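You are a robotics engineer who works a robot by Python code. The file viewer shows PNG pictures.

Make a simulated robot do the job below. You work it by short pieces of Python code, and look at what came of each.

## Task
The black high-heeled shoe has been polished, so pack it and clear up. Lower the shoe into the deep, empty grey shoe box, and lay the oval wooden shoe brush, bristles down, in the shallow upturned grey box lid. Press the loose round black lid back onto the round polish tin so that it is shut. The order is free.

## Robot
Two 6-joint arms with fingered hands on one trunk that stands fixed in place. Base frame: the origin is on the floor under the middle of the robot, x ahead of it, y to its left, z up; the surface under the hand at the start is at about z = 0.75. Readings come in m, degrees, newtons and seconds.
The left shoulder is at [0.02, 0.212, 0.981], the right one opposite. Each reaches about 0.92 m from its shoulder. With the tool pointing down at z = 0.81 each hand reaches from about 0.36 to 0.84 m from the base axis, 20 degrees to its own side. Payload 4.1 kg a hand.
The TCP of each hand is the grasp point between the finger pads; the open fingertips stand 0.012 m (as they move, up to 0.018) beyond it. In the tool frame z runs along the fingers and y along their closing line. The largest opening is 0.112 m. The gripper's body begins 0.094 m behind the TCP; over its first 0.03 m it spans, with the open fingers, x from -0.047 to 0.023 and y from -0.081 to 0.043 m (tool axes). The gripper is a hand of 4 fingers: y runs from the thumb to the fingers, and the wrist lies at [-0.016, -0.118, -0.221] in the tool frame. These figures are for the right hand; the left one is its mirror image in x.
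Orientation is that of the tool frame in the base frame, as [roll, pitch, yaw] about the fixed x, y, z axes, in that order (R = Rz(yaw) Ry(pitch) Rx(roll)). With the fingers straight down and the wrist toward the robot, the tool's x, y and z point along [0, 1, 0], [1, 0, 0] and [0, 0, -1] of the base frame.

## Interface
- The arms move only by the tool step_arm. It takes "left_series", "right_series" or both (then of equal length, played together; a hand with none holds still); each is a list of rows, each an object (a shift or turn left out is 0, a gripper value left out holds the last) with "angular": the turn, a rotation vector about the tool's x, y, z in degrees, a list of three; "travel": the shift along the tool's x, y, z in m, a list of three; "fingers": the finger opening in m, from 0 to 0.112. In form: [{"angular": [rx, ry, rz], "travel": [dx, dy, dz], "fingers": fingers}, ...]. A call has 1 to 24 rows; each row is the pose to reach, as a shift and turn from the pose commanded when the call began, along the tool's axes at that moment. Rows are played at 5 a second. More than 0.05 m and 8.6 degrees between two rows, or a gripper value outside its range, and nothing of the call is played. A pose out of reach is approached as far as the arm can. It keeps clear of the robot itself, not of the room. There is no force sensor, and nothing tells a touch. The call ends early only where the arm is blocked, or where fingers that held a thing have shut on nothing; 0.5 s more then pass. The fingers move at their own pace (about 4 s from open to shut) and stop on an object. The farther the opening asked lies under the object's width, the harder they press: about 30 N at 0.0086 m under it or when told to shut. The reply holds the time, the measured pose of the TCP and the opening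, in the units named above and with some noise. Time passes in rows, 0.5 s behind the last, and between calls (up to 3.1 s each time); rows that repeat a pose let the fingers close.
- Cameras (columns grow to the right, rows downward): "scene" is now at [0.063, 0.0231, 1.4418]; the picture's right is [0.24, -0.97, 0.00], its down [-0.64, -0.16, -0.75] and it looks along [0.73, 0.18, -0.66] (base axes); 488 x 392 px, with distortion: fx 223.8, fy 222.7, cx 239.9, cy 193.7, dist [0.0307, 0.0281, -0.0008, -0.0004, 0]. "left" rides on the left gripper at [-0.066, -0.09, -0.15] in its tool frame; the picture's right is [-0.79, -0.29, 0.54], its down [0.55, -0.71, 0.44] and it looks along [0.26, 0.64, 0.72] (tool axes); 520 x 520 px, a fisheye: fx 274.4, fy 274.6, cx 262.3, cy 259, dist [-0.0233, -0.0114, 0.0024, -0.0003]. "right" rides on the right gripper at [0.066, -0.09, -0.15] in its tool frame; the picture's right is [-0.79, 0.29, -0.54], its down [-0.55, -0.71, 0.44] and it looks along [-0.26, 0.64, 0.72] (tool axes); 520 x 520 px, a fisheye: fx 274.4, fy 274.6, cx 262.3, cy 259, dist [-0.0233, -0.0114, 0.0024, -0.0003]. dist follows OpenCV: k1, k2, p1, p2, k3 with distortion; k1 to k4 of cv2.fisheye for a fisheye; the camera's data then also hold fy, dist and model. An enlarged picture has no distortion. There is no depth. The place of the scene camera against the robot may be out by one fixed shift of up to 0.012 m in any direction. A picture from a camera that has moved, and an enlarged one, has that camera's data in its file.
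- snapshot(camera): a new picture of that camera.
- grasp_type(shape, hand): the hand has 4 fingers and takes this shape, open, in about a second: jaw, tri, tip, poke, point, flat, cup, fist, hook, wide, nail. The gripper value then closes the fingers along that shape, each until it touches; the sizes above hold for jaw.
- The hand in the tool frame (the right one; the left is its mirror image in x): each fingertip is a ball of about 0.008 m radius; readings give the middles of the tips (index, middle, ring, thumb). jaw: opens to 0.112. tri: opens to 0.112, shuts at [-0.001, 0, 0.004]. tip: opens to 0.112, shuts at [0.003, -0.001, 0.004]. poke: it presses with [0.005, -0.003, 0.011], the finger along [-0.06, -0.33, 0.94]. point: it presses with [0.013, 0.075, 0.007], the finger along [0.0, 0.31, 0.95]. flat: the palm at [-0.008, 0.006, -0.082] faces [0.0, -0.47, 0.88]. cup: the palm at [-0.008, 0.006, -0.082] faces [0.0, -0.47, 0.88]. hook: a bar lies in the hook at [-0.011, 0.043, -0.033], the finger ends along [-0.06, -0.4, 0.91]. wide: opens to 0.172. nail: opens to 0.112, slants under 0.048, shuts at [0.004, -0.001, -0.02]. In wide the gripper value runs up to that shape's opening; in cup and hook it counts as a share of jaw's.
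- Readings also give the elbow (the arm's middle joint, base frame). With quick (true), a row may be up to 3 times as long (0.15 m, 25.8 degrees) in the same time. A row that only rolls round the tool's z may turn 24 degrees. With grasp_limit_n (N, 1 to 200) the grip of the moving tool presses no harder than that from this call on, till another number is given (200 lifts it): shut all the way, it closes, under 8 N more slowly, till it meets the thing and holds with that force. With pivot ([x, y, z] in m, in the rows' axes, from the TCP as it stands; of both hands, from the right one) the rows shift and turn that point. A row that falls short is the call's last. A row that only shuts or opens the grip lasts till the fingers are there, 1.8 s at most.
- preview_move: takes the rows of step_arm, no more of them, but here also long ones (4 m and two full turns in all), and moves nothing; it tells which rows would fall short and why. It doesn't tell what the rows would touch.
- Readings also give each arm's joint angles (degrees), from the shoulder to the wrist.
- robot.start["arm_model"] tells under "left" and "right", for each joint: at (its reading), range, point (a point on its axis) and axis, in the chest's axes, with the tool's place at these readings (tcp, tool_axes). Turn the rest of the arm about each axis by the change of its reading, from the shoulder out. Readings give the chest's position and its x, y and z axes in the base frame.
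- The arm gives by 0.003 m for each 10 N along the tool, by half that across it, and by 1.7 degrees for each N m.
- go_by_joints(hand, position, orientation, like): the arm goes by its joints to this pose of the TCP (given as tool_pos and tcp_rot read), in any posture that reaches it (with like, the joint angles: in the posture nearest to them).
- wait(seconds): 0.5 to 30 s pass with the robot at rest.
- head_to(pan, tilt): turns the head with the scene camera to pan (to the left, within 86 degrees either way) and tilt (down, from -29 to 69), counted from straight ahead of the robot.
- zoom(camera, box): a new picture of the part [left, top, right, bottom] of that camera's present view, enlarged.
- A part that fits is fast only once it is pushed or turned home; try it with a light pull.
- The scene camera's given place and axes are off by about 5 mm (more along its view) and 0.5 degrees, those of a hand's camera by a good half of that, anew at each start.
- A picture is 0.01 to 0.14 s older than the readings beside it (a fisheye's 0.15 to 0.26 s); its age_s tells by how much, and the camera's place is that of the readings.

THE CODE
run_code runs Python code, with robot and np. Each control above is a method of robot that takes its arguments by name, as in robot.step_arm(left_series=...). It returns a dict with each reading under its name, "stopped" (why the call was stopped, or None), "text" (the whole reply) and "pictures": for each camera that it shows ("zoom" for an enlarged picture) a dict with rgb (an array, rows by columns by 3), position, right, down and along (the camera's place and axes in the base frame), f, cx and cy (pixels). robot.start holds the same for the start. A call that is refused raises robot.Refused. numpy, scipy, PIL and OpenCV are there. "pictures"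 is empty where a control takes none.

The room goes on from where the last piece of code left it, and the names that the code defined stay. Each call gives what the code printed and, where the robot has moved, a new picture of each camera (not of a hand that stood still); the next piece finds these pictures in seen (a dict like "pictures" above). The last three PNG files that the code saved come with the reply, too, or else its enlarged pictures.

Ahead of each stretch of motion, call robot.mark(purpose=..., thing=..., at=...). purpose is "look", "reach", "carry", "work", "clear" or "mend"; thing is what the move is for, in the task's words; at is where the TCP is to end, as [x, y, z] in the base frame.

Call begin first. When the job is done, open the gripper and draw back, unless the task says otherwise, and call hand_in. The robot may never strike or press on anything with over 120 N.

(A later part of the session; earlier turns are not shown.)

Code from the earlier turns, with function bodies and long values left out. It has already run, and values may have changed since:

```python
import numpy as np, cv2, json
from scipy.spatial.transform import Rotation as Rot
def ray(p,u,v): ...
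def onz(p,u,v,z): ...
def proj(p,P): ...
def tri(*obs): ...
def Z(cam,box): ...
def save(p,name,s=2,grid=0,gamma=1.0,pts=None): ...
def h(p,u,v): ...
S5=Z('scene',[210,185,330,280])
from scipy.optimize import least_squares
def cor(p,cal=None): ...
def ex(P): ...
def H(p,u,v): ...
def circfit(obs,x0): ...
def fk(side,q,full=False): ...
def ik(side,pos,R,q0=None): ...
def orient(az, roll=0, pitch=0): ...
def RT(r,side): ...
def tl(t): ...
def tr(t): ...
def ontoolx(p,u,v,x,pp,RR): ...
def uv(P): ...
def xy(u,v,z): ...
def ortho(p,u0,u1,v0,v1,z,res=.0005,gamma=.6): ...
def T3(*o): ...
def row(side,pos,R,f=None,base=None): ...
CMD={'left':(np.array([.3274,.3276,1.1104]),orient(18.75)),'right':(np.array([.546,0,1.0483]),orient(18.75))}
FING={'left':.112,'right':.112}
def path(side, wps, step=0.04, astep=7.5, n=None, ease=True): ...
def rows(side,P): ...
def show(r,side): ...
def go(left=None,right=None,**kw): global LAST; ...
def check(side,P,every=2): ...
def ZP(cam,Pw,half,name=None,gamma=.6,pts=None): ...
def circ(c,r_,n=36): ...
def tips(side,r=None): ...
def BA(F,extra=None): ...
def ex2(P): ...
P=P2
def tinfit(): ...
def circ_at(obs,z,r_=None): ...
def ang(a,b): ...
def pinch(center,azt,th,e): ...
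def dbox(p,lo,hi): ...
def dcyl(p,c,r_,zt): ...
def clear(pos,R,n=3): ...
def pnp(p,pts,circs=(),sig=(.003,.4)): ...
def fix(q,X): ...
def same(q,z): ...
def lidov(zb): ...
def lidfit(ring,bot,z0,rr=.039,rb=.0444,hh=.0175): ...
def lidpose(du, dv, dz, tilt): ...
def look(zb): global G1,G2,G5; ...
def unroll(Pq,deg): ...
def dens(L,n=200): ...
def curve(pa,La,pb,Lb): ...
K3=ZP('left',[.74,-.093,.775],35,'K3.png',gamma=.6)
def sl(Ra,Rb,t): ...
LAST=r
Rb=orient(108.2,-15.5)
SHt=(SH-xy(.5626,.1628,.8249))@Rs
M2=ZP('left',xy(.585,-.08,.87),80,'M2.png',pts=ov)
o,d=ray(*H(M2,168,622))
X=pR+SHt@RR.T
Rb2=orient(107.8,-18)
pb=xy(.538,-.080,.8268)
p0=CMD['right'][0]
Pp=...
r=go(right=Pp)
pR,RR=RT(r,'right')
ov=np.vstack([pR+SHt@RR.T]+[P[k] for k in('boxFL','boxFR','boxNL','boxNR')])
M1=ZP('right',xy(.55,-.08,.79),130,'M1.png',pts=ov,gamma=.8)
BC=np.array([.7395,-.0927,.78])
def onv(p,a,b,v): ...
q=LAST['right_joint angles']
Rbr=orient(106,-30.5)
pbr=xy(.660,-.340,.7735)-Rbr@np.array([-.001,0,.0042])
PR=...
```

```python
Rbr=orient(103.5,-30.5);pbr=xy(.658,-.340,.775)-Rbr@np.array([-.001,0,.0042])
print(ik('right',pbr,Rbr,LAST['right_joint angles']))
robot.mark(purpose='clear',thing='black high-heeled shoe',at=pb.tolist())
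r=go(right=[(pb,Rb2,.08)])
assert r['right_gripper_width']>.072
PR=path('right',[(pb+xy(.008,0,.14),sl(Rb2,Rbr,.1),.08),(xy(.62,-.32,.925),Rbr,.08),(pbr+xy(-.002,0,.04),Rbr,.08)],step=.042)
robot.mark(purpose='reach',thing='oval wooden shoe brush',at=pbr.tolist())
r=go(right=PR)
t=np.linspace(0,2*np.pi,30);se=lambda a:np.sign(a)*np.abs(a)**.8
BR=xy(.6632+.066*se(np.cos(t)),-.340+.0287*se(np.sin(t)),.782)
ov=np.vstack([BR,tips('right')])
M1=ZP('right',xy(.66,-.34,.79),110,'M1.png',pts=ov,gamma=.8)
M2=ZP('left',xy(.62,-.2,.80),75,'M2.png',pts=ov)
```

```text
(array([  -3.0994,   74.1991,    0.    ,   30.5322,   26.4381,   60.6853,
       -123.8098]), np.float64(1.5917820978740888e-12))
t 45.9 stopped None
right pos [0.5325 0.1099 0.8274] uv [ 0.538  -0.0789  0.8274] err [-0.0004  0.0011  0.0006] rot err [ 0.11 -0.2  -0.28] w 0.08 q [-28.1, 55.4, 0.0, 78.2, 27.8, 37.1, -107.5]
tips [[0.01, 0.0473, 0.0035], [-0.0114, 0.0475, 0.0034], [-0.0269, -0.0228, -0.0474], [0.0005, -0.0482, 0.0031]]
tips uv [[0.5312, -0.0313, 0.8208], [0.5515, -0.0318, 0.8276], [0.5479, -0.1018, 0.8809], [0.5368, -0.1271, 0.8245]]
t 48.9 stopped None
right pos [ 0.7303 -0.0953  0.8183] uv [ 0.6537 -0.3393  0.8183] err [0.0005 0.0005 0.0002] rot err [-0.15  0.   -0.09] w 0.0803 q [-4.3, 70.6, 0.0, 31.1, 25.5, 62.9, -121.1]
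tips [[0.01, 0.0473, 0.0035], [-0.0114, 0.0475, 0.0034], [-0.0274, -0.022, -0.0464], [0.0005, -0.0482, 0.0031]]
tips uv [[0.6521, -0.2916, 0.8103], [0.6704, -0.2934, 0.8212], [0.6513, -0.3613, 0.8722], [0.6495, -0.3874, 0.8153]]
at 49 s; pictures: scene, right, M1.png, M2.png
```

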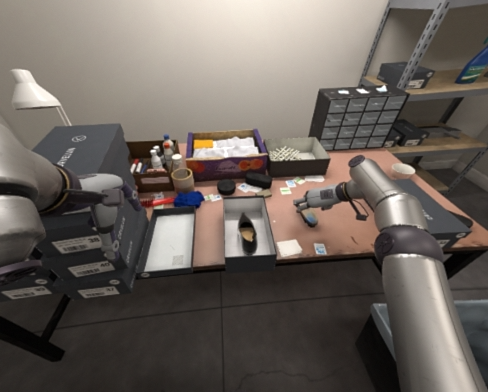

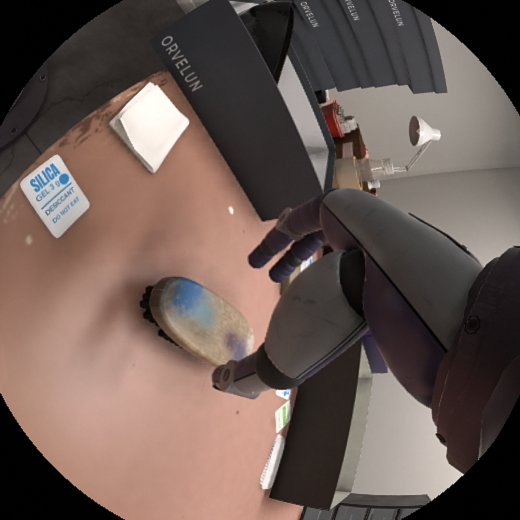

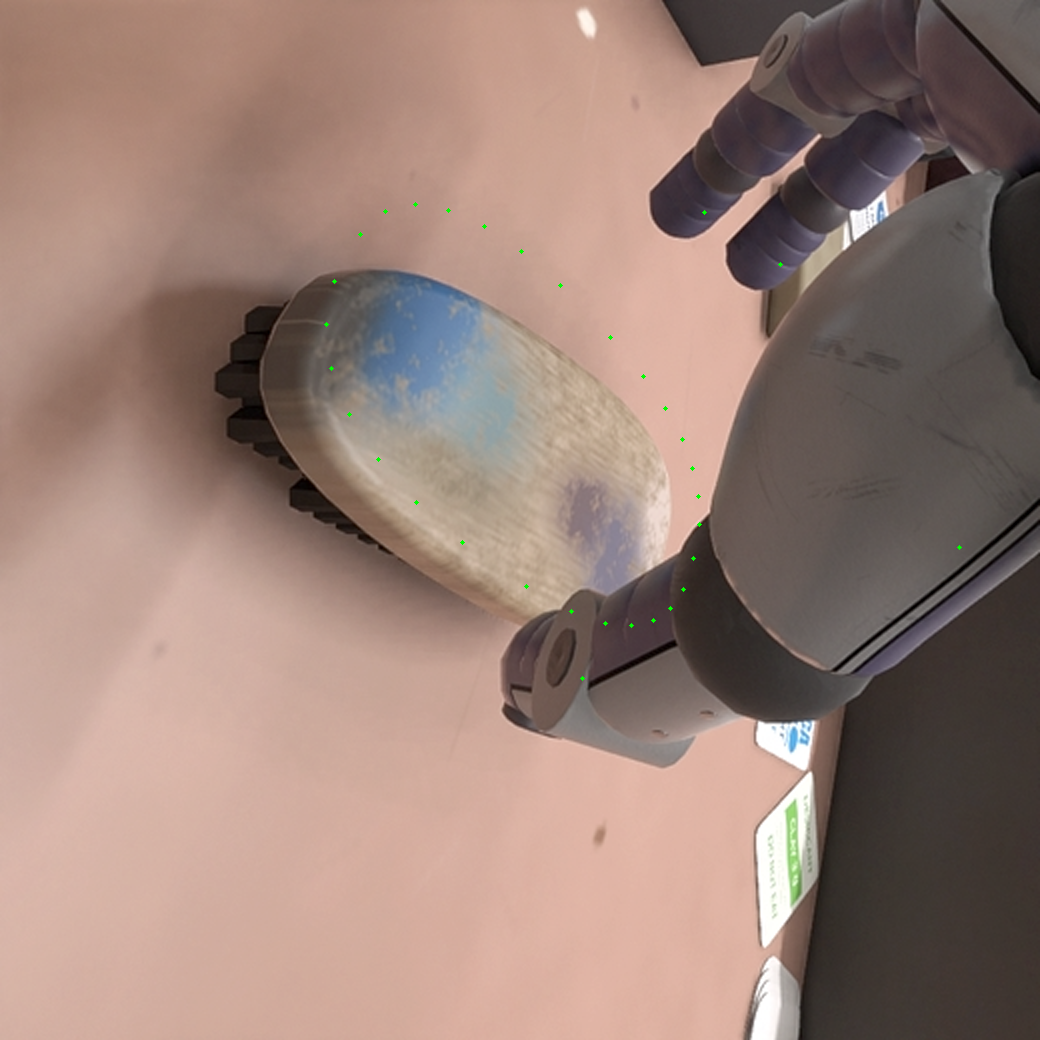

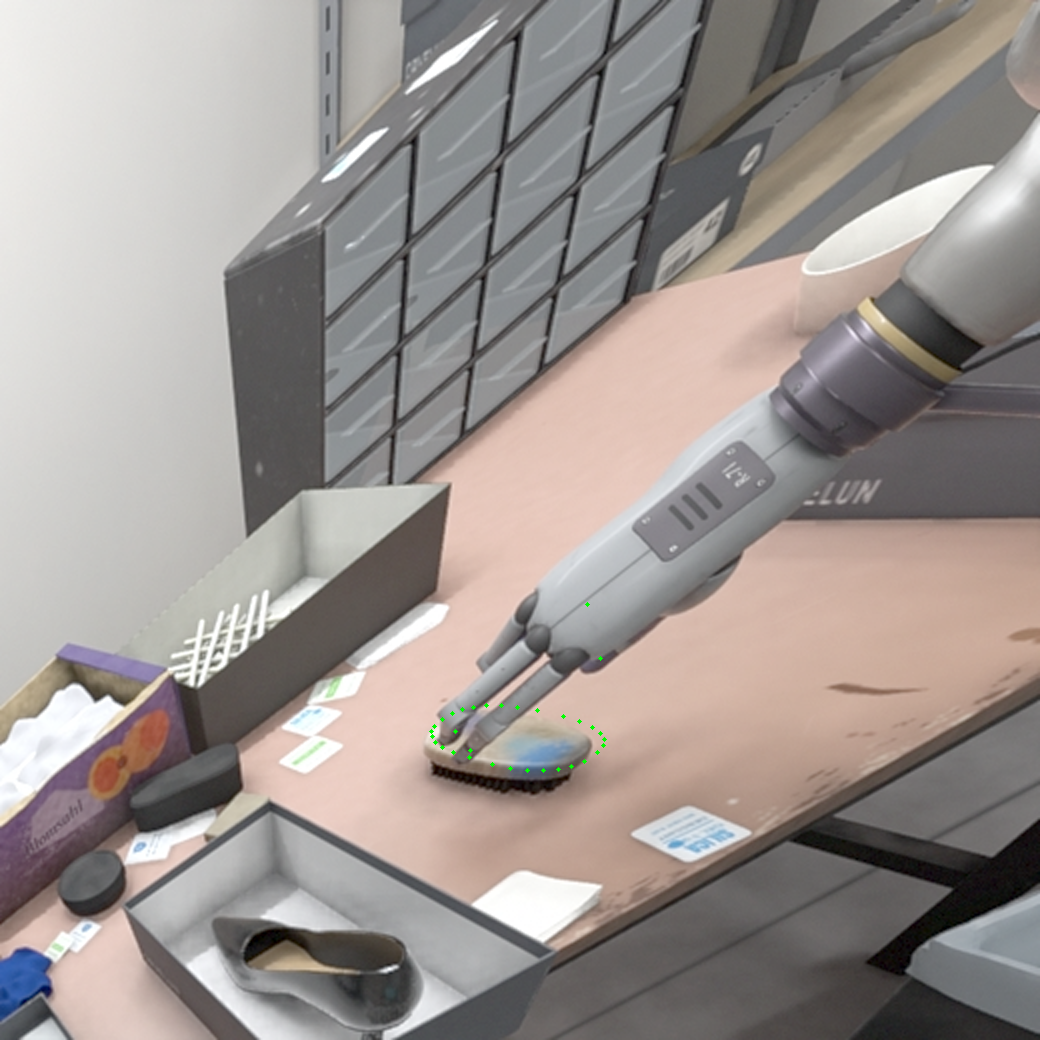

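```python
mk=onz(*H(S5,821,106),.7486);mk2=onz(*H(S5,516,252),.7486);mk3=onz(*H(S5,925,316),.7486)
FRb=P['boxFR'].copy();FRb[2]=.7486
print(proj(cor(M1),[P['spot'],FRb,mk,mk2,mk3])*2+.5)
M1c=pnp(M1,[(P['spot'],587,22),(FRb,702,66),(mk,599,835),(mk2,635,102),(mk3,159,650)],sig=(.004,.5))
for cam in(cor(M1),M1c):
    for a,b in[((585,508),(791,186)),((612,560),(792,164)),((470,405),(808,252)),((325,325),(856,321))]:
        X,e=tri(h(cam,*a),H(S5,*b));print(uv(X),e)
M6=ZP('scene',xy(.66,-.34,.79),33,'M6.png',pts=ov)
M7=ZP('left',xy(.66,-.34,.79),35,'M7.png',pts=ov)
```

```text
[[607.4261  22.275 ]
 [717.2487  63.5876]
 [624.7452 842.6528]
 [654.6263 102.5954]
 [190.7058 663.7747]]
pnp shift [ 0.0019 -0.0011  0.0071] rot [-0.0948 -0.0915  0.3104] maxres 1.78
[ 0.693  -0.345   0.7773] [0.0042, 0.0042]
[ 0.7092 -0.3509  0.7768] [0.004, 0.004]
[ 0.6507 -0.341   0.7737] [0.0044, 0.0044]
[ 0.6059 -0.3486  0.7768] [0.002, 0.002]
[ 0.6929 -0.3446  0.7818] [0.001, 0.001]
[ 0.7088 -0.3505  0.7817] [0.0008, 0.0008]
[ 0.6518 -0.3406  0.777 ] [0.0013, 0.0013]
[ 0.6078 -0.3481  0.7788] [0.0008, 0.0008]
at 49 s; pictures: M6.png, M7.png
```

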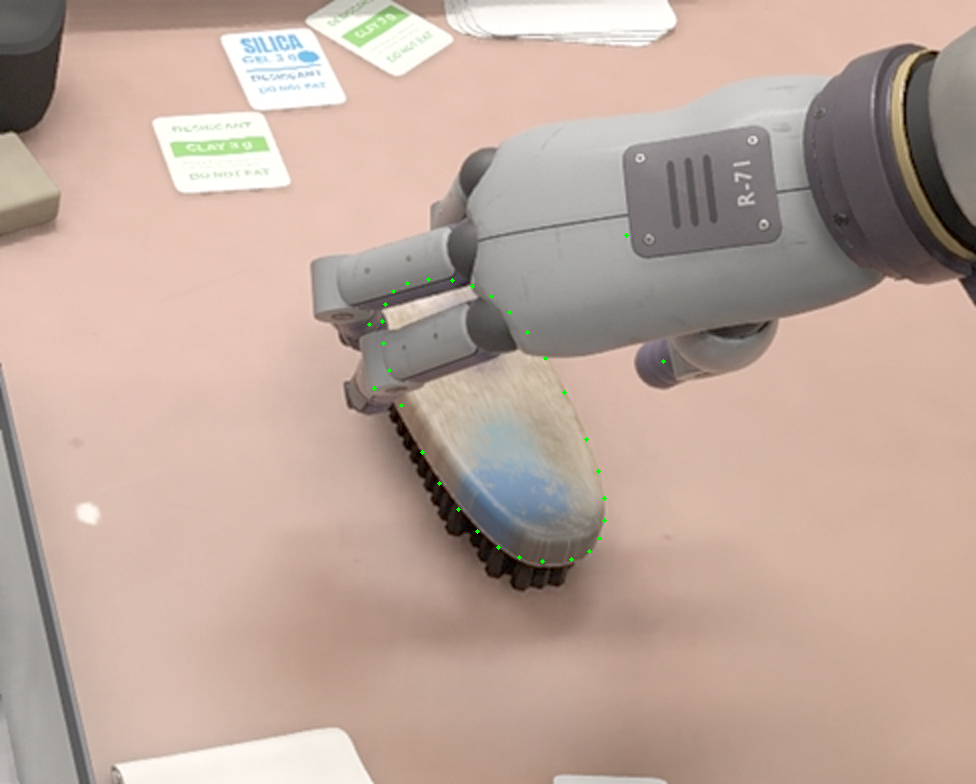

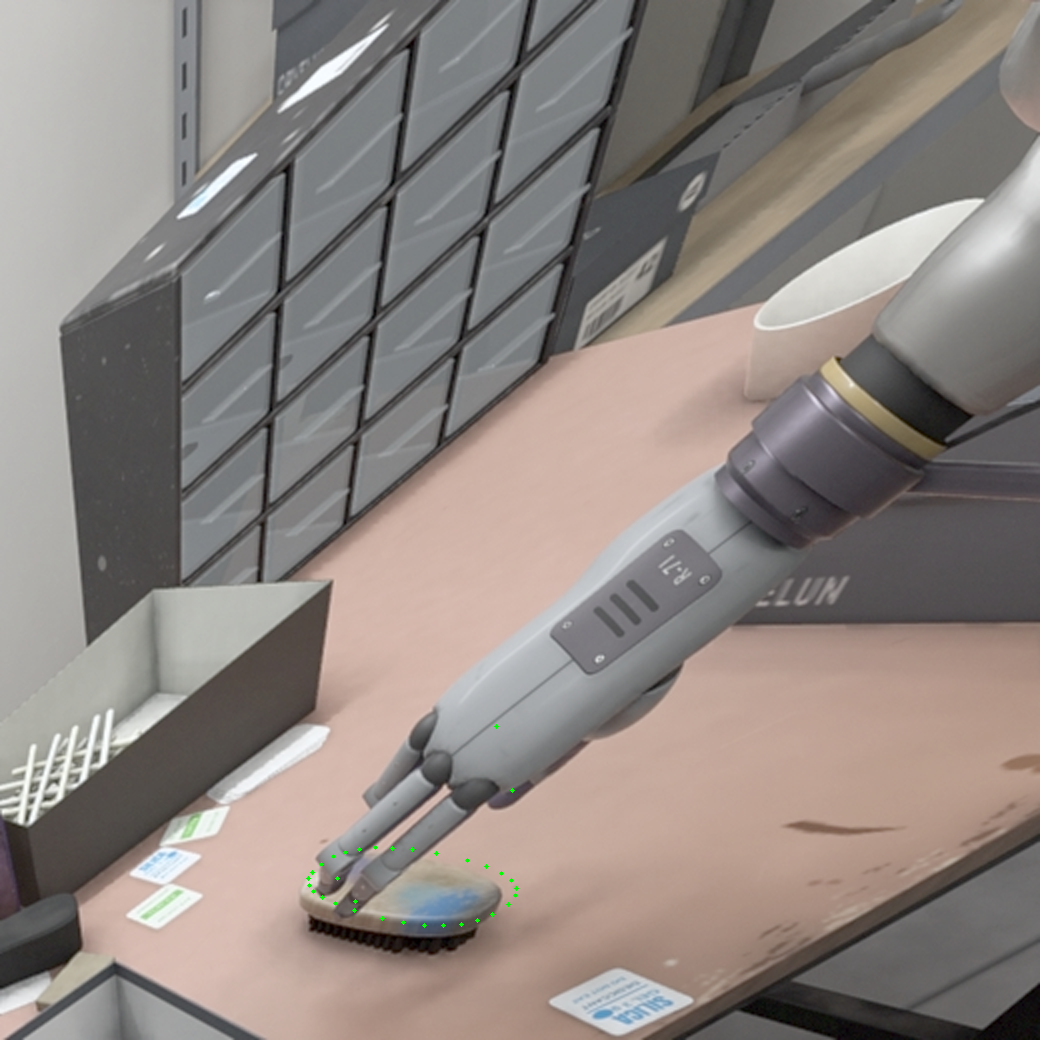

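```python
print('tips in registered view',proj(M1c,tips('right'))*2)
lowE=[h(M1c,*a) for a in[(261,370),(280,312),(275,435),(320,492),(390,552),(470,597)]]+[H(M6,*a) for a in[(548,567),(500,549),(450,492),(410,425),(585,557)]]
topE=[h(M1c,*a) for a in[(400,272),(470,297),(550,345),(620,405),(668,485),(665,545)]]+[H(M6,*a) for a in[(603,500),(585,440),(560,385)]]+[H(S5,*a) for a in[(772,140),(810,156),(742,144)]]
def bres(x):
    r=[]
    for L,z in((lowE,x[5]),(topE,x[6])):
        for o in L:
            w=uv(onz(*o,z))[:2]-x[:2];c,s=np.cos(x[2]),np.sin(x[2]);a,b=c*w[0]+s*w[1],-s*w[0]+c*w[1]
            k=(abs(a/x[3])**2.5+abs(b/x[4])**2.5)**.4;r.append((k-1)/k*np.hypot(a,b))
    return np.array(r)*1000
s=least_squares(bres,[.668,-.347,0,.063,.027,.766,.779],x_scale=.01);print(s.x,np.abs(s.fun).max())
```

```text
tips in registered view [[673.964  208.3818]
 [749.8778 260.4473]
 [908.1173 535.4479]
 [540.5915 664.4537]]
[ 0.6691 -0.3442  0.0647  0.0609  0.0248  0.7661  0.7816] 2.020815162116305
at 49 s; pictures: none, as the robot has not moved
```

```python
Rbr2=orient(105,-32.5);pbr=xy(.6625,-.3445,.7712)-Rbr2@np.array([-.001,0,.0042])
print(ik('right',pbr,Rbr2,LAST['right_joint angles']))
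p0=CMD['right'][0]
Pp=[(p0+(pbr-p0)*np.array([min(1,1.6*s),min(1,1.6*s),s]),sl(Rbr,Rbr2,min(1,1.8*s)),f) for s,f in((.15,.08),(.42,.076),(.72,.072),(.92,.068),(1,.063),(1,.035))]
pv=robot.preview_move(right_series=rows('right',Pp));print(pv['text']);assert 'every row' in pv['text']
robot.mark(purpose='reach',thing='oval wooden shoe brush',at=pbr.tolist())
r=go(right=Pp,grasp_limit_n=14)
M1=ZP('right',xy(.66,-.34,.775),110,'M1.png',gamma=.8)
M7=ZP('left',xy(.66,-.34,.77),35,'M7.png')
```

```text
(array([  -2.2854,   75.8704,    0.    ,   27.4069,   27.5382,   62.1159,
       -126.6943]), np.float64(2.1047470868669744e-12))
every row is in reach
right fingertips at the last pose, as now bent (base frame): [[0.719, -0.054, 0.766], [0.736, -0.049, 0.777], [0.741, -0.119, 0.828], [0.752, -0.144, 0.772]]
t 51.3 stopped None
right pos [ 0.7373 -0.097   0.7733] uv [ 0.6597 -0.3433  0.7733] err [-0.0001  0.0009 -0.0009] rot err [ 0. -0. -0.] w 0.031 q [-2.3, 75.9, 0.0, 27.4, 27.6, 62.1, -126.7]
tips [[0.0082, 0.0243, 0.0045], [-0.0105, 0.0249, 0.0042], [-0.0268, -0.0222, -0.05], [-0.0002, -0.0251, 0.0033]]
tips uv [[0.6573, -0.3187, 0.7651], [0.6729, -0.3195, 0.7754], [0.6535, -0.3651, 0.8299], [0.6594, -0.3685, 0.7706]]
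at 51 s; pictures: scene, right, M1.png, M7.png
```

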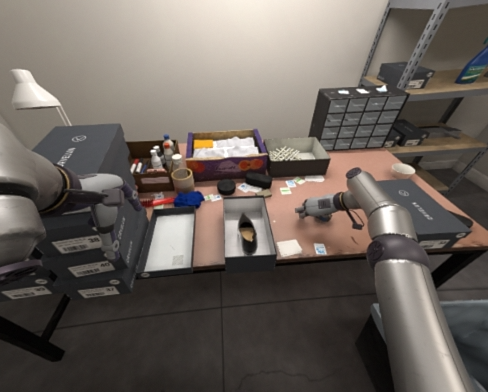

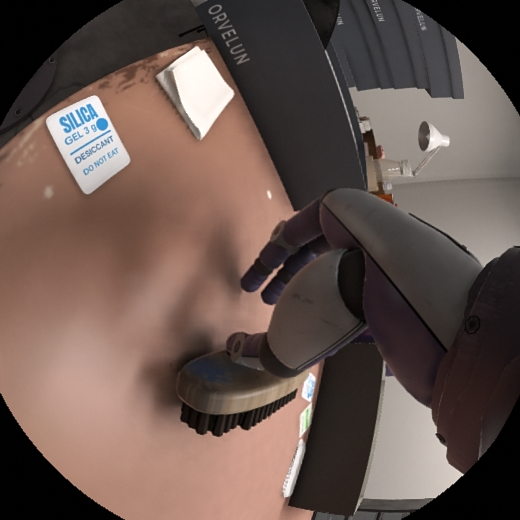

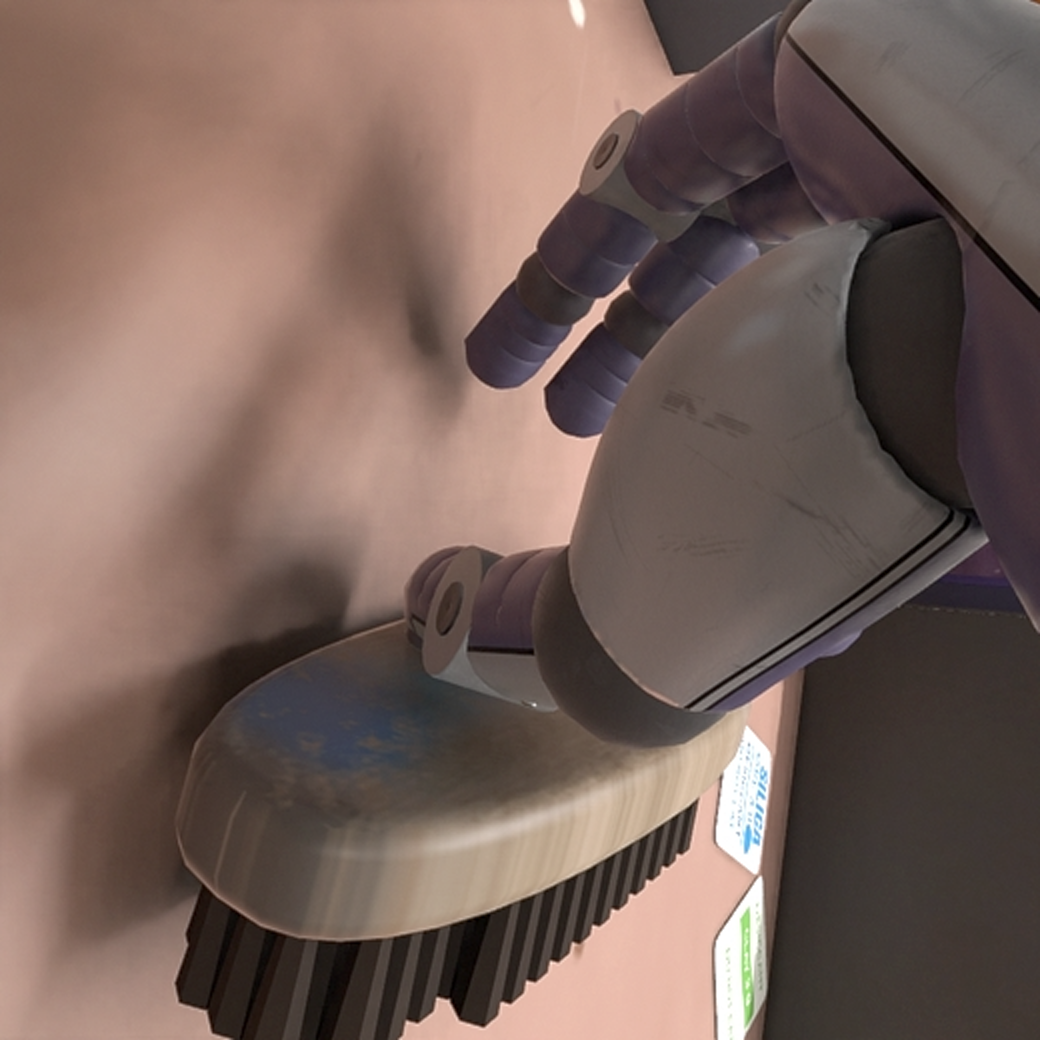

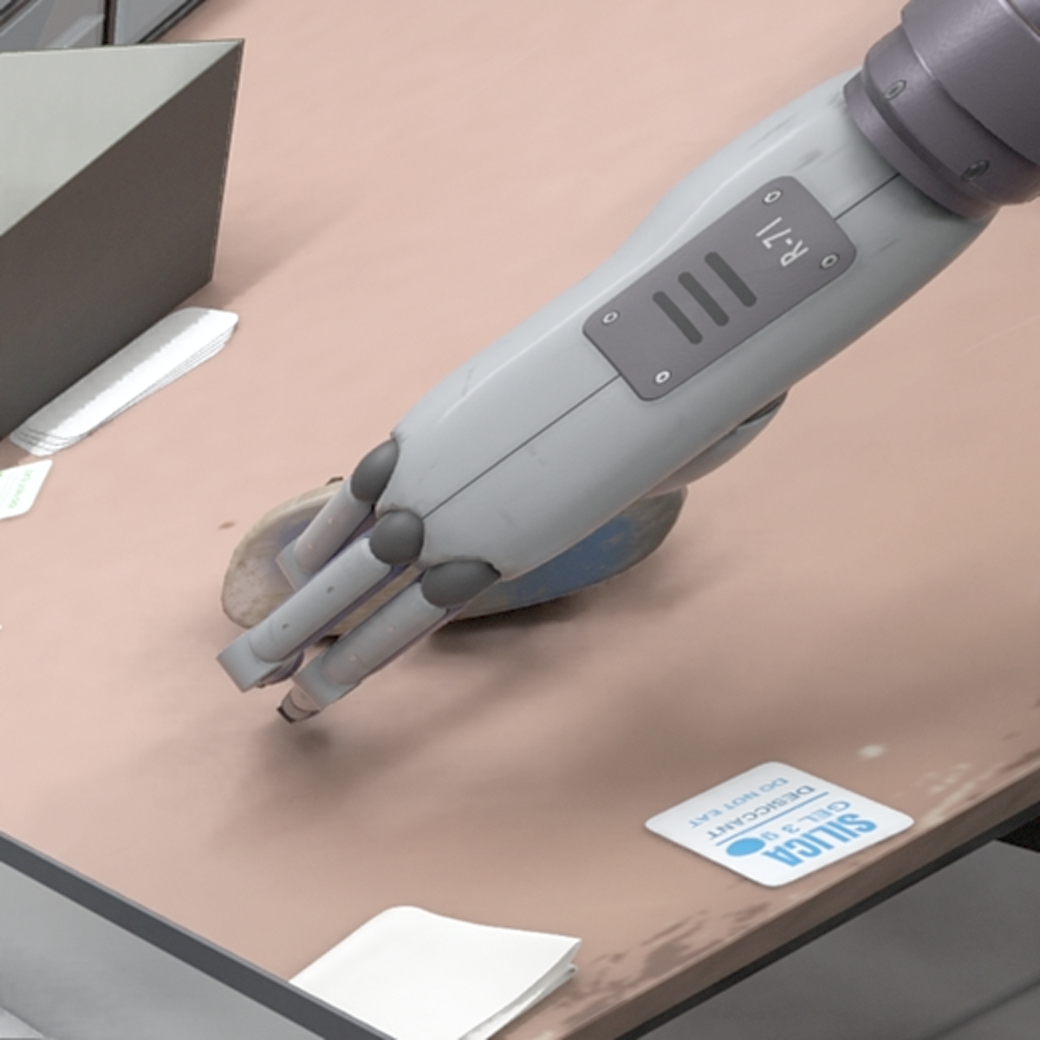

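```python
N1=ZP('right',xy(.65,-.39,.765),100,'N1.png',gamma=.6,pts=tips('right'))
N2=ZP('scene',xy(.66,-.37,.77),33,'N2.png',gamma=.6,pts=tips('right'))
print(LAST['text'])
```

```text
time_s: 51.3
left_tool_pos: [0.2844, 0.3026, 1.101]
left_tcp_rot: [-180.0, -0.1, 109.9]
left_gripper_width: 0.104
left_shape: tip
left_fingertips: [[-0.0104, 0.0584, 0.0042], [0.0113, -0.0163, -0.0344], [0.0271, -0.0215, -0.0443], [0.0004, -0.0611, 0.0035]]
left_joint angles: [-35.2, -27.8, 0.0, 135.2, -50.1, 67.1, 66.9]
left_elbow: [-0.095, 0.4078, 1.277]
right_tool_pos: [0.7373, -0.097, 0.7733]
right_tcp_rot: [-180.0, 32.5, -165.0]
right_gripper_width: 0.031
right_shape: tri
right_fingertips: [[0.0082, 0.0243, 0.0045], [-0.0105, 0.0249, 0.0042], [-0.0268, -0.0222, -0.05], [-0.0002, -0.0251, 0.0033]]
right_joint angles: [-2.3, 75.9, 0.0, 27.4, 27.6, 62.1, -126.7]
right_elbow: [0.3875, -0.2145, 1.038]
right joints allow a turn about the tool's z of: [60.0, 0.0]
chest position: [-0.0008, -0.0001, 0.9819]
chest axes: [[1.0, 0.0001, 0.0], [-0.0001, 1.0, 0.0], [0.0, 0.0, 1.0]]
head pan, tilt: [14.0, 41.3]
at 51 s; pictures: N1.png, N2.png
```

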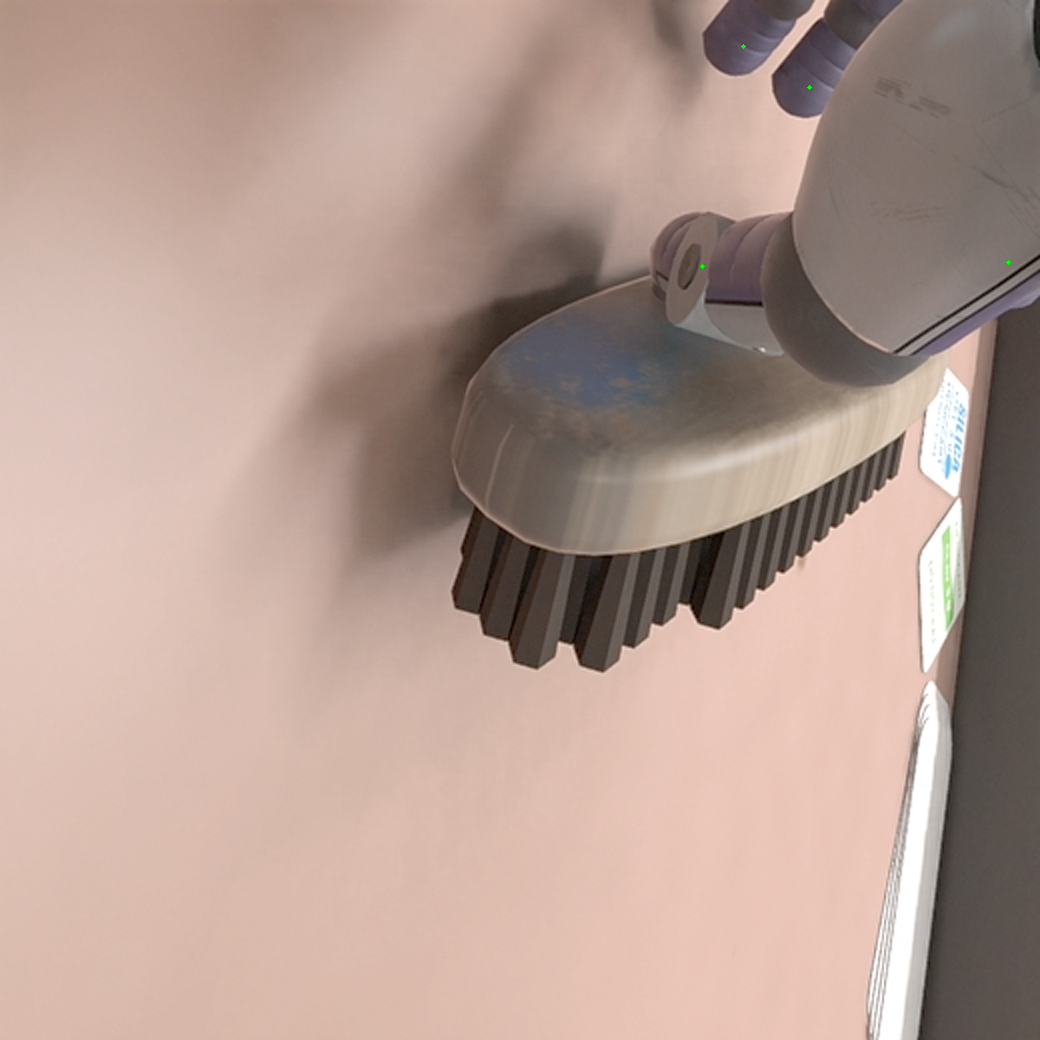

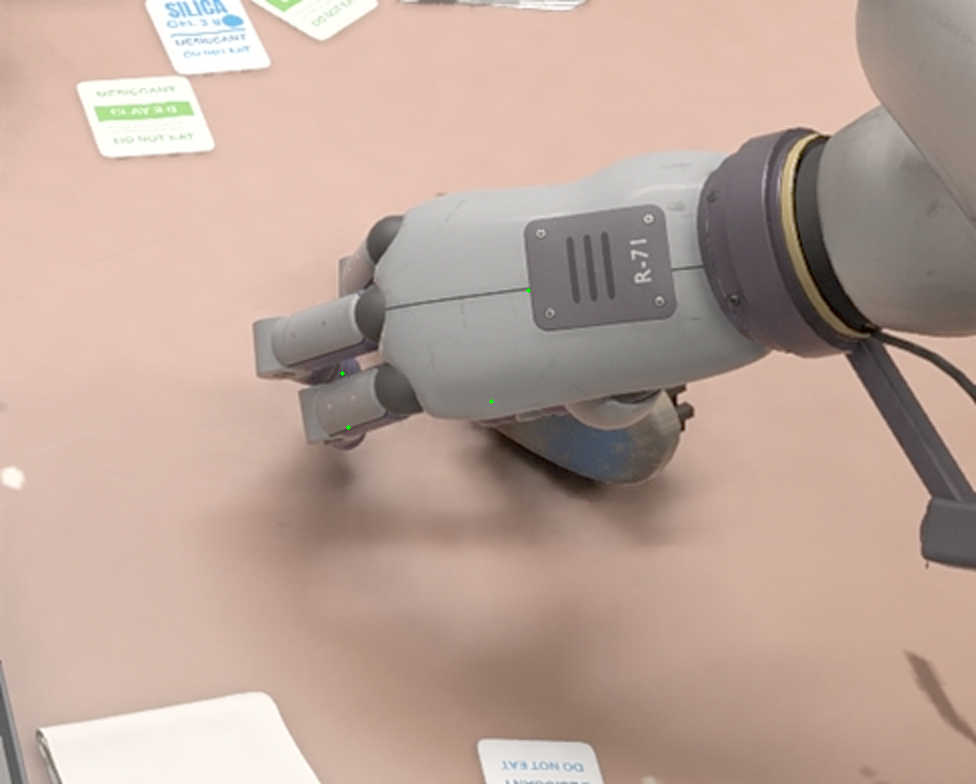

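```python
M1c=pnp(M1,[(P['spot'],577,12),(FRb,674,76),(mk2,620,104),(mk,580,947)],sig=(.004,.4));N1c=same(M1c,N1)
t=np.linspace(0,2*np.pi,80,endpoint=False)
def ringp(a,b,z):return np.stack([a*se(np.cos(t)),b*se(np.sin(t)),z+0*t],1)
WOOD=np.vstack([ringp(.061,.025,.0175),ringp(.061,.025,.028),ringp(.058,.022,.032)]);BRIS=ringp(.056,.021,0)
def bpose(x):return xy(*x[:3]),Rot.from_euler('z',20+x[3],degrees=True).as_matrix()@Rot.from_euler('y',x[5],degrees=True).as_matrix()@Rot.from_euler('x',x[4],degrees=True).as_matrix()
def bfit(sil,x0,fixed=None):
    def res(x):
        c,R=bpose(x);W=(WOOD-[0,0,.024])@R.T+c;r=[]
        for cam,L,w in sil:
            hull=cv2.convexHull((proj(cam,W)*2+.5).astype(np.float32));sc=np.linalg.norm(c-cam['position'])/cam['f']/2*1000
            r+=[w*sc*cv2.pointPolygonTest(hull,(float(a),float(b)),True) for a,b in L]
        if fixed:r+=[(x[i]-v)*k for i,v,k in fixed]
        return np.array(r)
    s=least_squares(res,x0,x_scale=[.01,.01,.01,10,10,10],jac=lambda x:np.stack([(res(x+d)-res(x-d))/(2*d.max()) for d in np.diag([2e-4]*3+[.2]*3)],1))
    c,R=bpose(s.x);print(s.x,'res',np.abs(s.fun).max().round(2),'min z wood',((WOOD-[0,0,.024])@R.T+c)[:,2].min().round(4),'bristles',((BRIS-[0,0,.024])@R.T+c)[:,2].min().round(4));return s.x
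sil=[(N1c,[(452,455),(468,388),(495,348),(560,308),(645,279),(462,490),(505,527),(560,552),(620,553),(700,540),(800,500),(900,433),(940,385)],1),
(cor(N2),[(500,430),(560,465),(620,485),(660,472),(680,435)],1),(cor(M7),[(222,590),(240,540),(280,503),(330,484),(250,625),(500,612),(600,583),(660,545),(686,500)],.4)]
xb=bfit(sil,np.array([.66,-.39,.775,20,-75,0.]))
c,R=bpose(xb);ov=(np.vstack([WOOD[::2],BRIS[::2]])-[0,0,.024])@R.T+c
save(N1,'N1.png',gamma=.6,pts=proj(N1c,ov))
print('thumb in brush frame',(tips('right')[3]-c)@R+[0,0,.024])
```

```text
pnp shift [ 0.0027 -0.0011  0.0006] rot [-0.1666 -0.004   0.3305] maxres 2.04
[  0.6769  -0.3789   0.7774  34.1319 -70.0506  -5.7346] res 5.94 min z wood 0.7503 bristles 0.7482
thumb in brush frame [-0.0093  0.0118  0.0393]
at 51 s; pictures: N1.png
```

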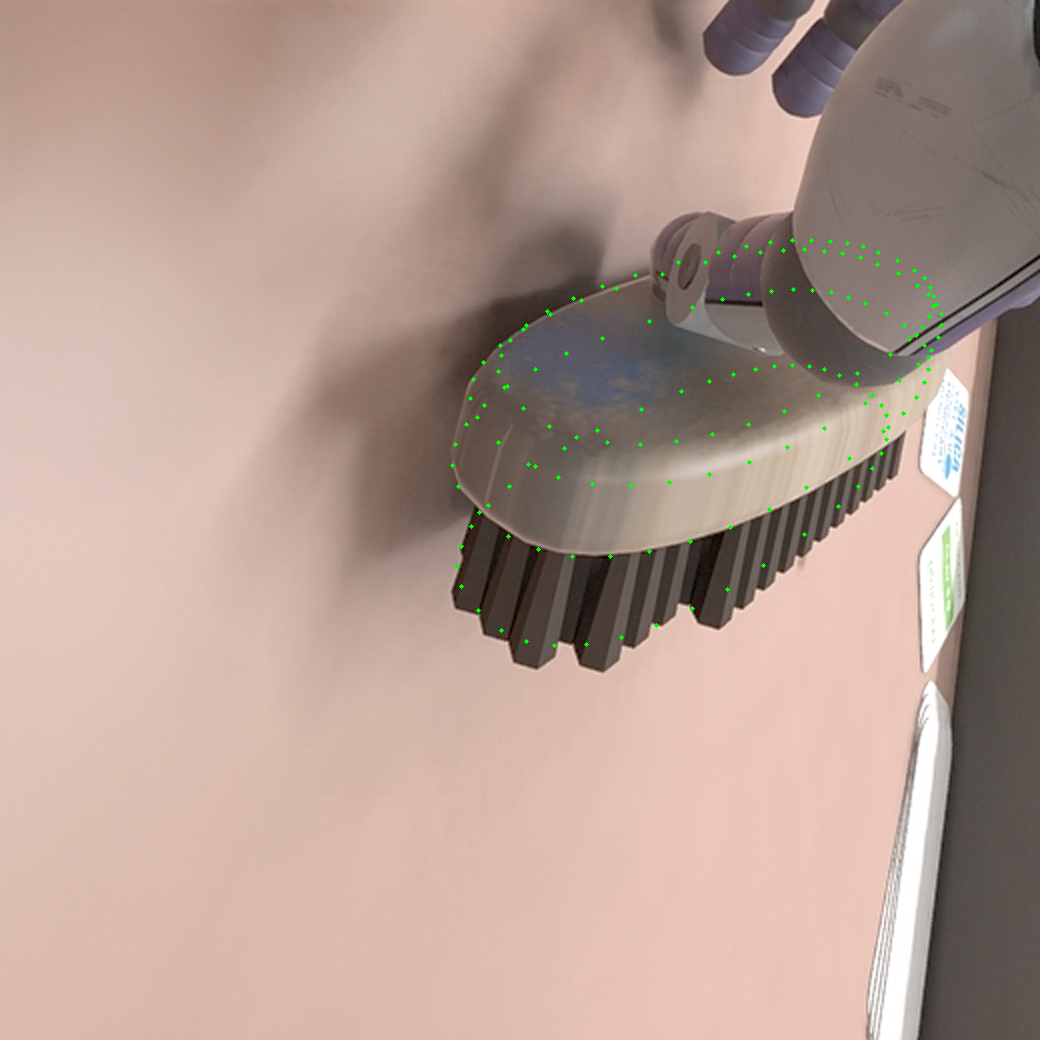

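```python
tTr=np.array([-.0002,-.0251,.0033]);T0=CMD['right'][0]+CMD['right'][1]@tTr
ya=np.radians(34);ax=xy(np.cos(ya),np.sin(ya),0);mn=xy(np.sin(ya),-np.cos(ya),0)
Pp=[]
for up,dn,da,az in[(.007,-.001,.001,102),(.016,.0,.003,97),(.023,.003,.005,92),(.026,.010,.005,88),(.028,.018,.005,85),(.030,.026,.005,82),(.031,.034,.005,79),(.031,.041,.005,76),(.031,.046,.005,74)]:
    R=orient(az,-32.5);Pp.append((T0+[0,0,up]+mn*dn+ax*da-R@tTr,R,None))
check('right',Pp,1)
c,R=bpose(xb)
for p,Rr_,f in Pp[:4]:print(((p+np.array(LAST['right_fingertips'])@Rr_.T-c)@R+[0,0,.024]).round(3).tolist())
```

```text
0 tcp [ 0.661 -0.343  0.781] q [  -3.   73.    0.   33.   28.   57. -125.] e0.0000 elb [ 0.29 -0.34  1.06] wr [ 0.54 -0.45  0.98]
1 tcp [ 0.665 -0.343  0.79 ] q [  -4.   70.    0.   39.   27.   50. -122.] e0.0000 elb [ 0.28 -0.34  1.08] wr [ 0.54 -0.43  0.99]
2 tcp [ 0.671 -0.345  0.797] q [  -5.   68.    0.   42.   26.   45. -117.] e0.0000 elb [ 0.28 -0.33  1.09] wr [ 0.53 -0.42  0.99]
3 tcp [ 0.676 -0.351  0.8  ] q [  -6.   68.    0.   43.   24.   41. -113.] e0.0000 elb [ 0.28 -0.33  1.09] wr [ 0.53 -0.42  1.  ]
4 tcp [ 0.682 -0.358  0.802] q [  -6.   68.    0.   43.   23.   40. -110.] e0.0000 elb [ 0.28 -0.33  1.09] wr [ 0.54 -0.42  1.  ]
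5 tcp [ 0.688 -0.365  0.804] q [  -6.   69.    0.   42.   21.   38. -106.] e0.0000 elb [ 0.28 -0.33  1.09] wr [ 0.54 -0.42  1.  ]
6 tcp [ 0.694 -0.372  0.805] q [  -6.   69.    0.   41.   18.   37. -101.] e0.0000 elb [ 0.28 -0.33  1.09] wr [ 0.54 -0.42  1.  ]
7 tcp [ 0.699 -0.379  0.805] q [ -7.  70.   0.  40.  16.  35. -97.] e0.0000 elb [ 0.29 -0.32  1.08] wr [ 0.55 -0.42  1.  ]
8 tcp [ 0.702 -0.383  0.805] q [ -7.  71.   0.  39.  14.  34. -94.] e0.0000 elb [ 0.29 -0.32  1.08] wr [ 0.55 -0.42  1.  ]
every row is in reach
right fingertips at the last pose, as now bent (base frame): [[0.794, -0.094, 0.798], [0.809, -0.099, 0.808], [0.783, -0.14, 0.859], [0.786, -0.145, 0.803]]
[[0.019, 0.026, 0.078], [0.032, 0.014, 0.072], [-0.005, -0.049, 0.068], [-0.008, 0.005, 0.042]]
[[0.026, 0.017, 0.077], [0.038, 0.005, 0.07], [-0.001, -0.057, 0.071], [-0.005, -0.004, 0.044]]
[[0.032, 0.009, 0.074], [0.043, -0.004, 0.066], [0.002, -0.065, 0.07], [-0.003, -0.011, 0.044]]
[[0.034, 0.003, 0.066], [0.045, -0.01, 0.057], [0.003, -0.07, 0.065], [-0.002, -0.017, 0.038]]
at 51 s; pictures: scene
```

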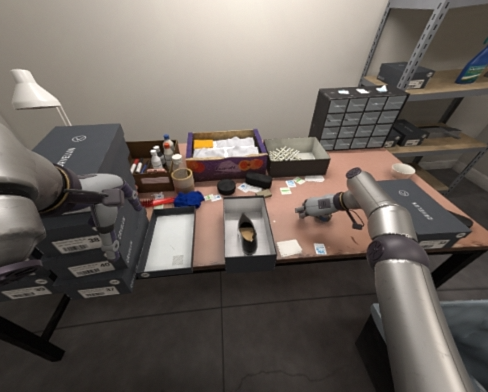

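```python
Pp=[(p-[0,0,.002*min(1,i/2)],R_,f) for i,(p,R_,f) in enumerate(Pp)]
robot.mark(purpose='mend',thing='oval wooden shoe brush',at=Pp[-1][0].tolist())
r=go(right=Pp)
N1=ZP('right',xy(.69,-.39,.765),110,'N1.png',gamma=.7,pts=tips('right'))
N2=ZP('scene',xy(.68,-.39,.77),33,'N2.png',gamma=.6,pts=tips('right'))
M7=ZP('left',xy(.68,-.39,.77),35,'M7.png')
```

```text
t 53.8 stopped None
right pos [ 0.7924 -0.119   0.803 ] uv [ 0.7039 -0.3828  0.803 ] err [ 0.0014  0.001  -0.0002] rot err [-0.1  0.3  0. ] w 0.0351 q [-6.6, 70.9, 0.0, 38.4, 13.9, 34.6, -94.0]
tips [[0.0075, 0.0248, 0.0041], [-0.0105, 0.0249, 0.0042], [-0.0274, -0.0213, -0.0452], [-0.0003, -0.0257, 0.0028]]
tips uv [[0.7151, -0.3603, 0.7956], [0.7275, -0.3692, 0.8051], [0.6906, -0.3996, 0.8558], [0.6902, -0.4047, 0.8008]]
at 54 s; pictures: scene, right, N1.png, N2.png, M7.png
```

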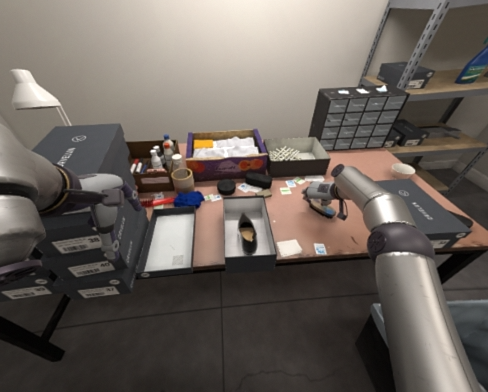

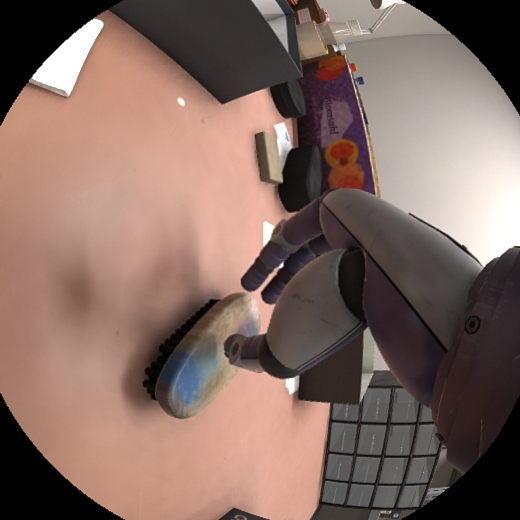

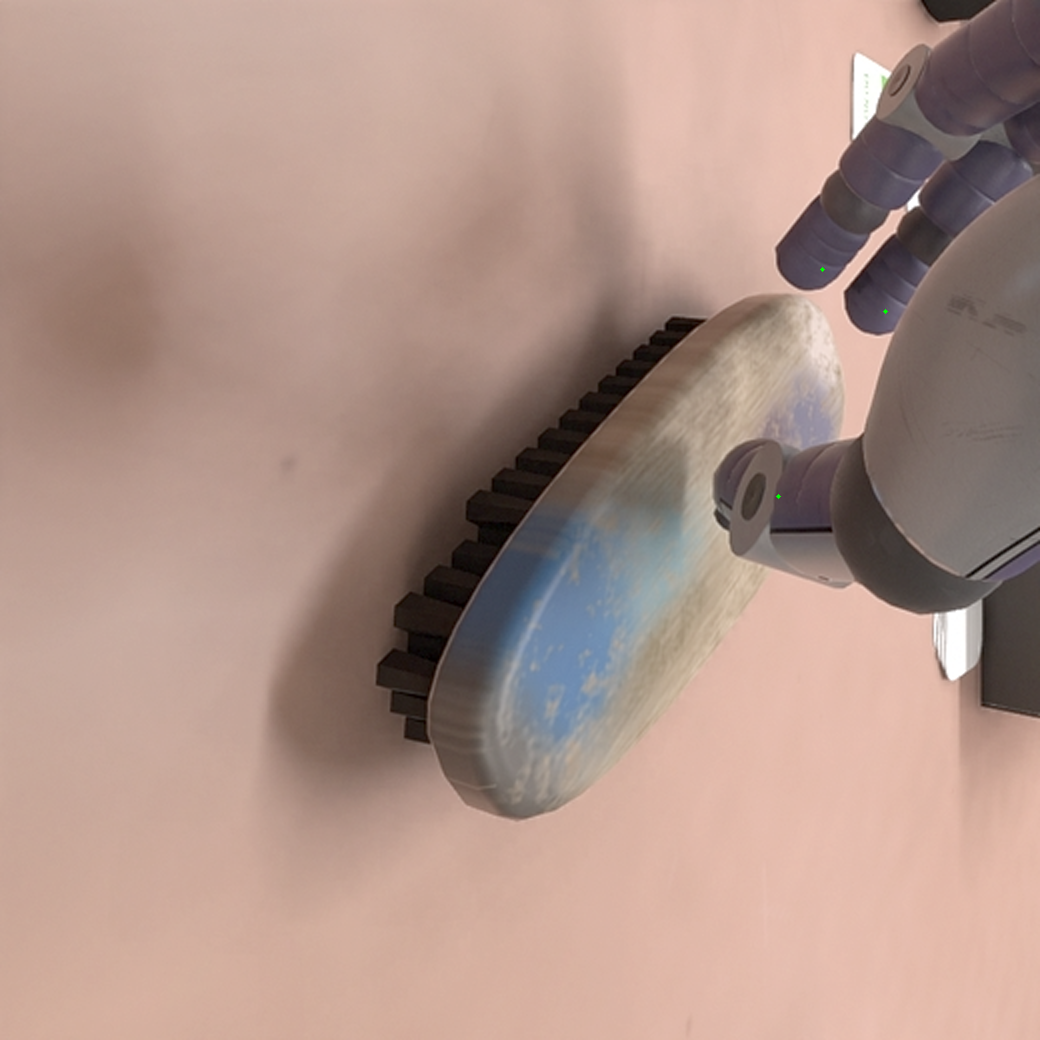

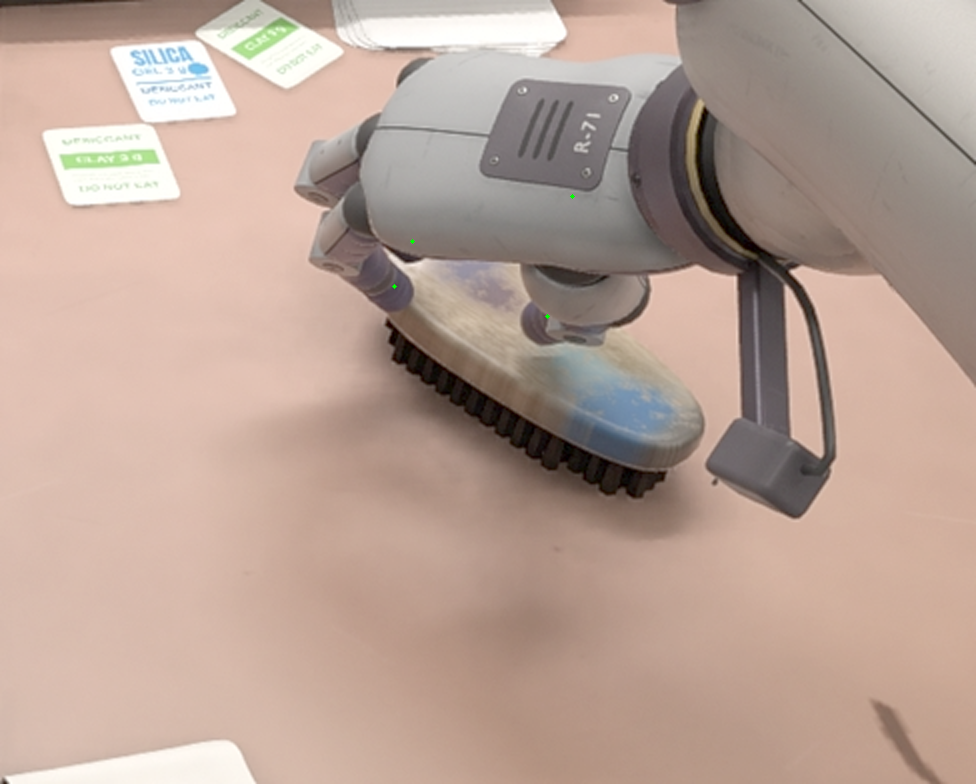

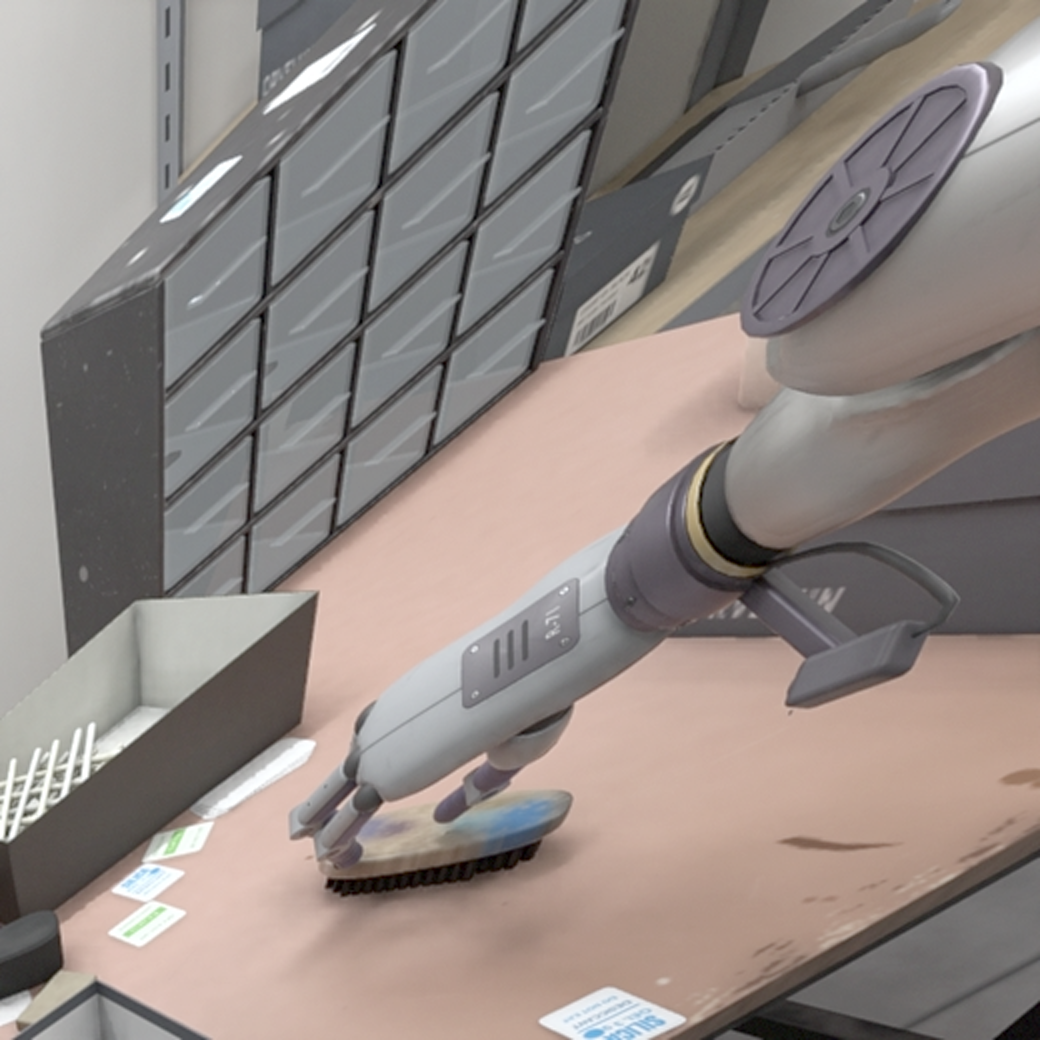

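```python
Nf=dict(seen['right']);Nf['cam']='right'
N3=ZP('right',P['spot'],45);N4=ZP('right',FRb,45)
pts=[(P['spot'],181*2+.5,101.5*2+.5),(FRb,223*2+.5,103*2+.5)]
o,d=ray(*H(N1,288,464));pp=proj(cor(Nf),o+d)[0];pts.append((mk3,pp[0]*2+.5,pp[1]*2+.5))
Nfc=pnp(Nf,pts,sig=(.003,.3));N1c=same(Nfc,N1)
sil=[(N1c,[(428,715),(440,660),(490,572),(570,465),(650,370),(705,320),(780,293),(825,315),(844,390),(750,608),(690,685),(620,760),(560,807),(520,821),(465,800),(440,765)],1),
(cor(N2),[(386,316),(430,358),(500,405),(580,450),(650,472),(690,457),(705,425),(690,390),(640,350)],1)]
xb=bfit(sil,np.array([.698,-.41,.773,34,0,0.]),fixed=[(4,0,1),(5,0,1)])
c,R=bpose(xb);ov=(np.vstack([WOOD[::2],BRIS[::2]])-[0,0,.024])@R.T+c
save(N1,'N1.png',gamma=.7,pts=proj(N1c,np.vstack([ov,tips('right')])))
save(N2,'N2.png',gamma=.7,pts=proj(cor(N2),ov))
for daz,ro,pi in[(0,0,0),(0,8,0),(0,10,2),(0,12,3),(0,15,0),(0,6,5),(5,10,2),(5,10,4)]:
    R=orient(xb[3]+20-90+daz,ro,pi);p=np.r_[c[:2],.772]-R@np.array([-.001,0,.0042]);qq,e=ik('right',p,R,[0,70,0,40,-30,35,0]);print(daz,ro,pi,qq.round(0),round(e,4))
```

```text
pnp shift [ 0.0016 -0.0021  0.0028] rot [-0.5895  0.1386  0.3583] maxres 1.96
[ 0.6982 -0.4106  0.7762 36.3645 -0.9679 -0.8384] res 2.78 min z wood 0.7687 bristles 0.7513
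0 0 0 [-13.  86.   0.  24. -56.  55.  68.] 0.007
0 8 0 [-10.  77.   0.  45. -62.  42.  82.] 0.0
0 10 2 [ -9.  73.   0.  55. -72.  37.  94.] 0.0
0 12 3 [ -8.  71.   0.  60. -79.  34. 102.] 0.0
0 15 0 [ -8.  71.   0.  59. -72.  31.  98.] 0.0
0 6 5 [-10.  75.   0.  54. -76.  41.  96.] 0.0
5 10 2 [ -8.  72.   0.  57. -72.  33.  90.] 0.0
5 10 4 [ -8.  71.   0.  61. -81.  32.  99.] 0.0
at 54 s; pictures: N1.png, N2.png
```

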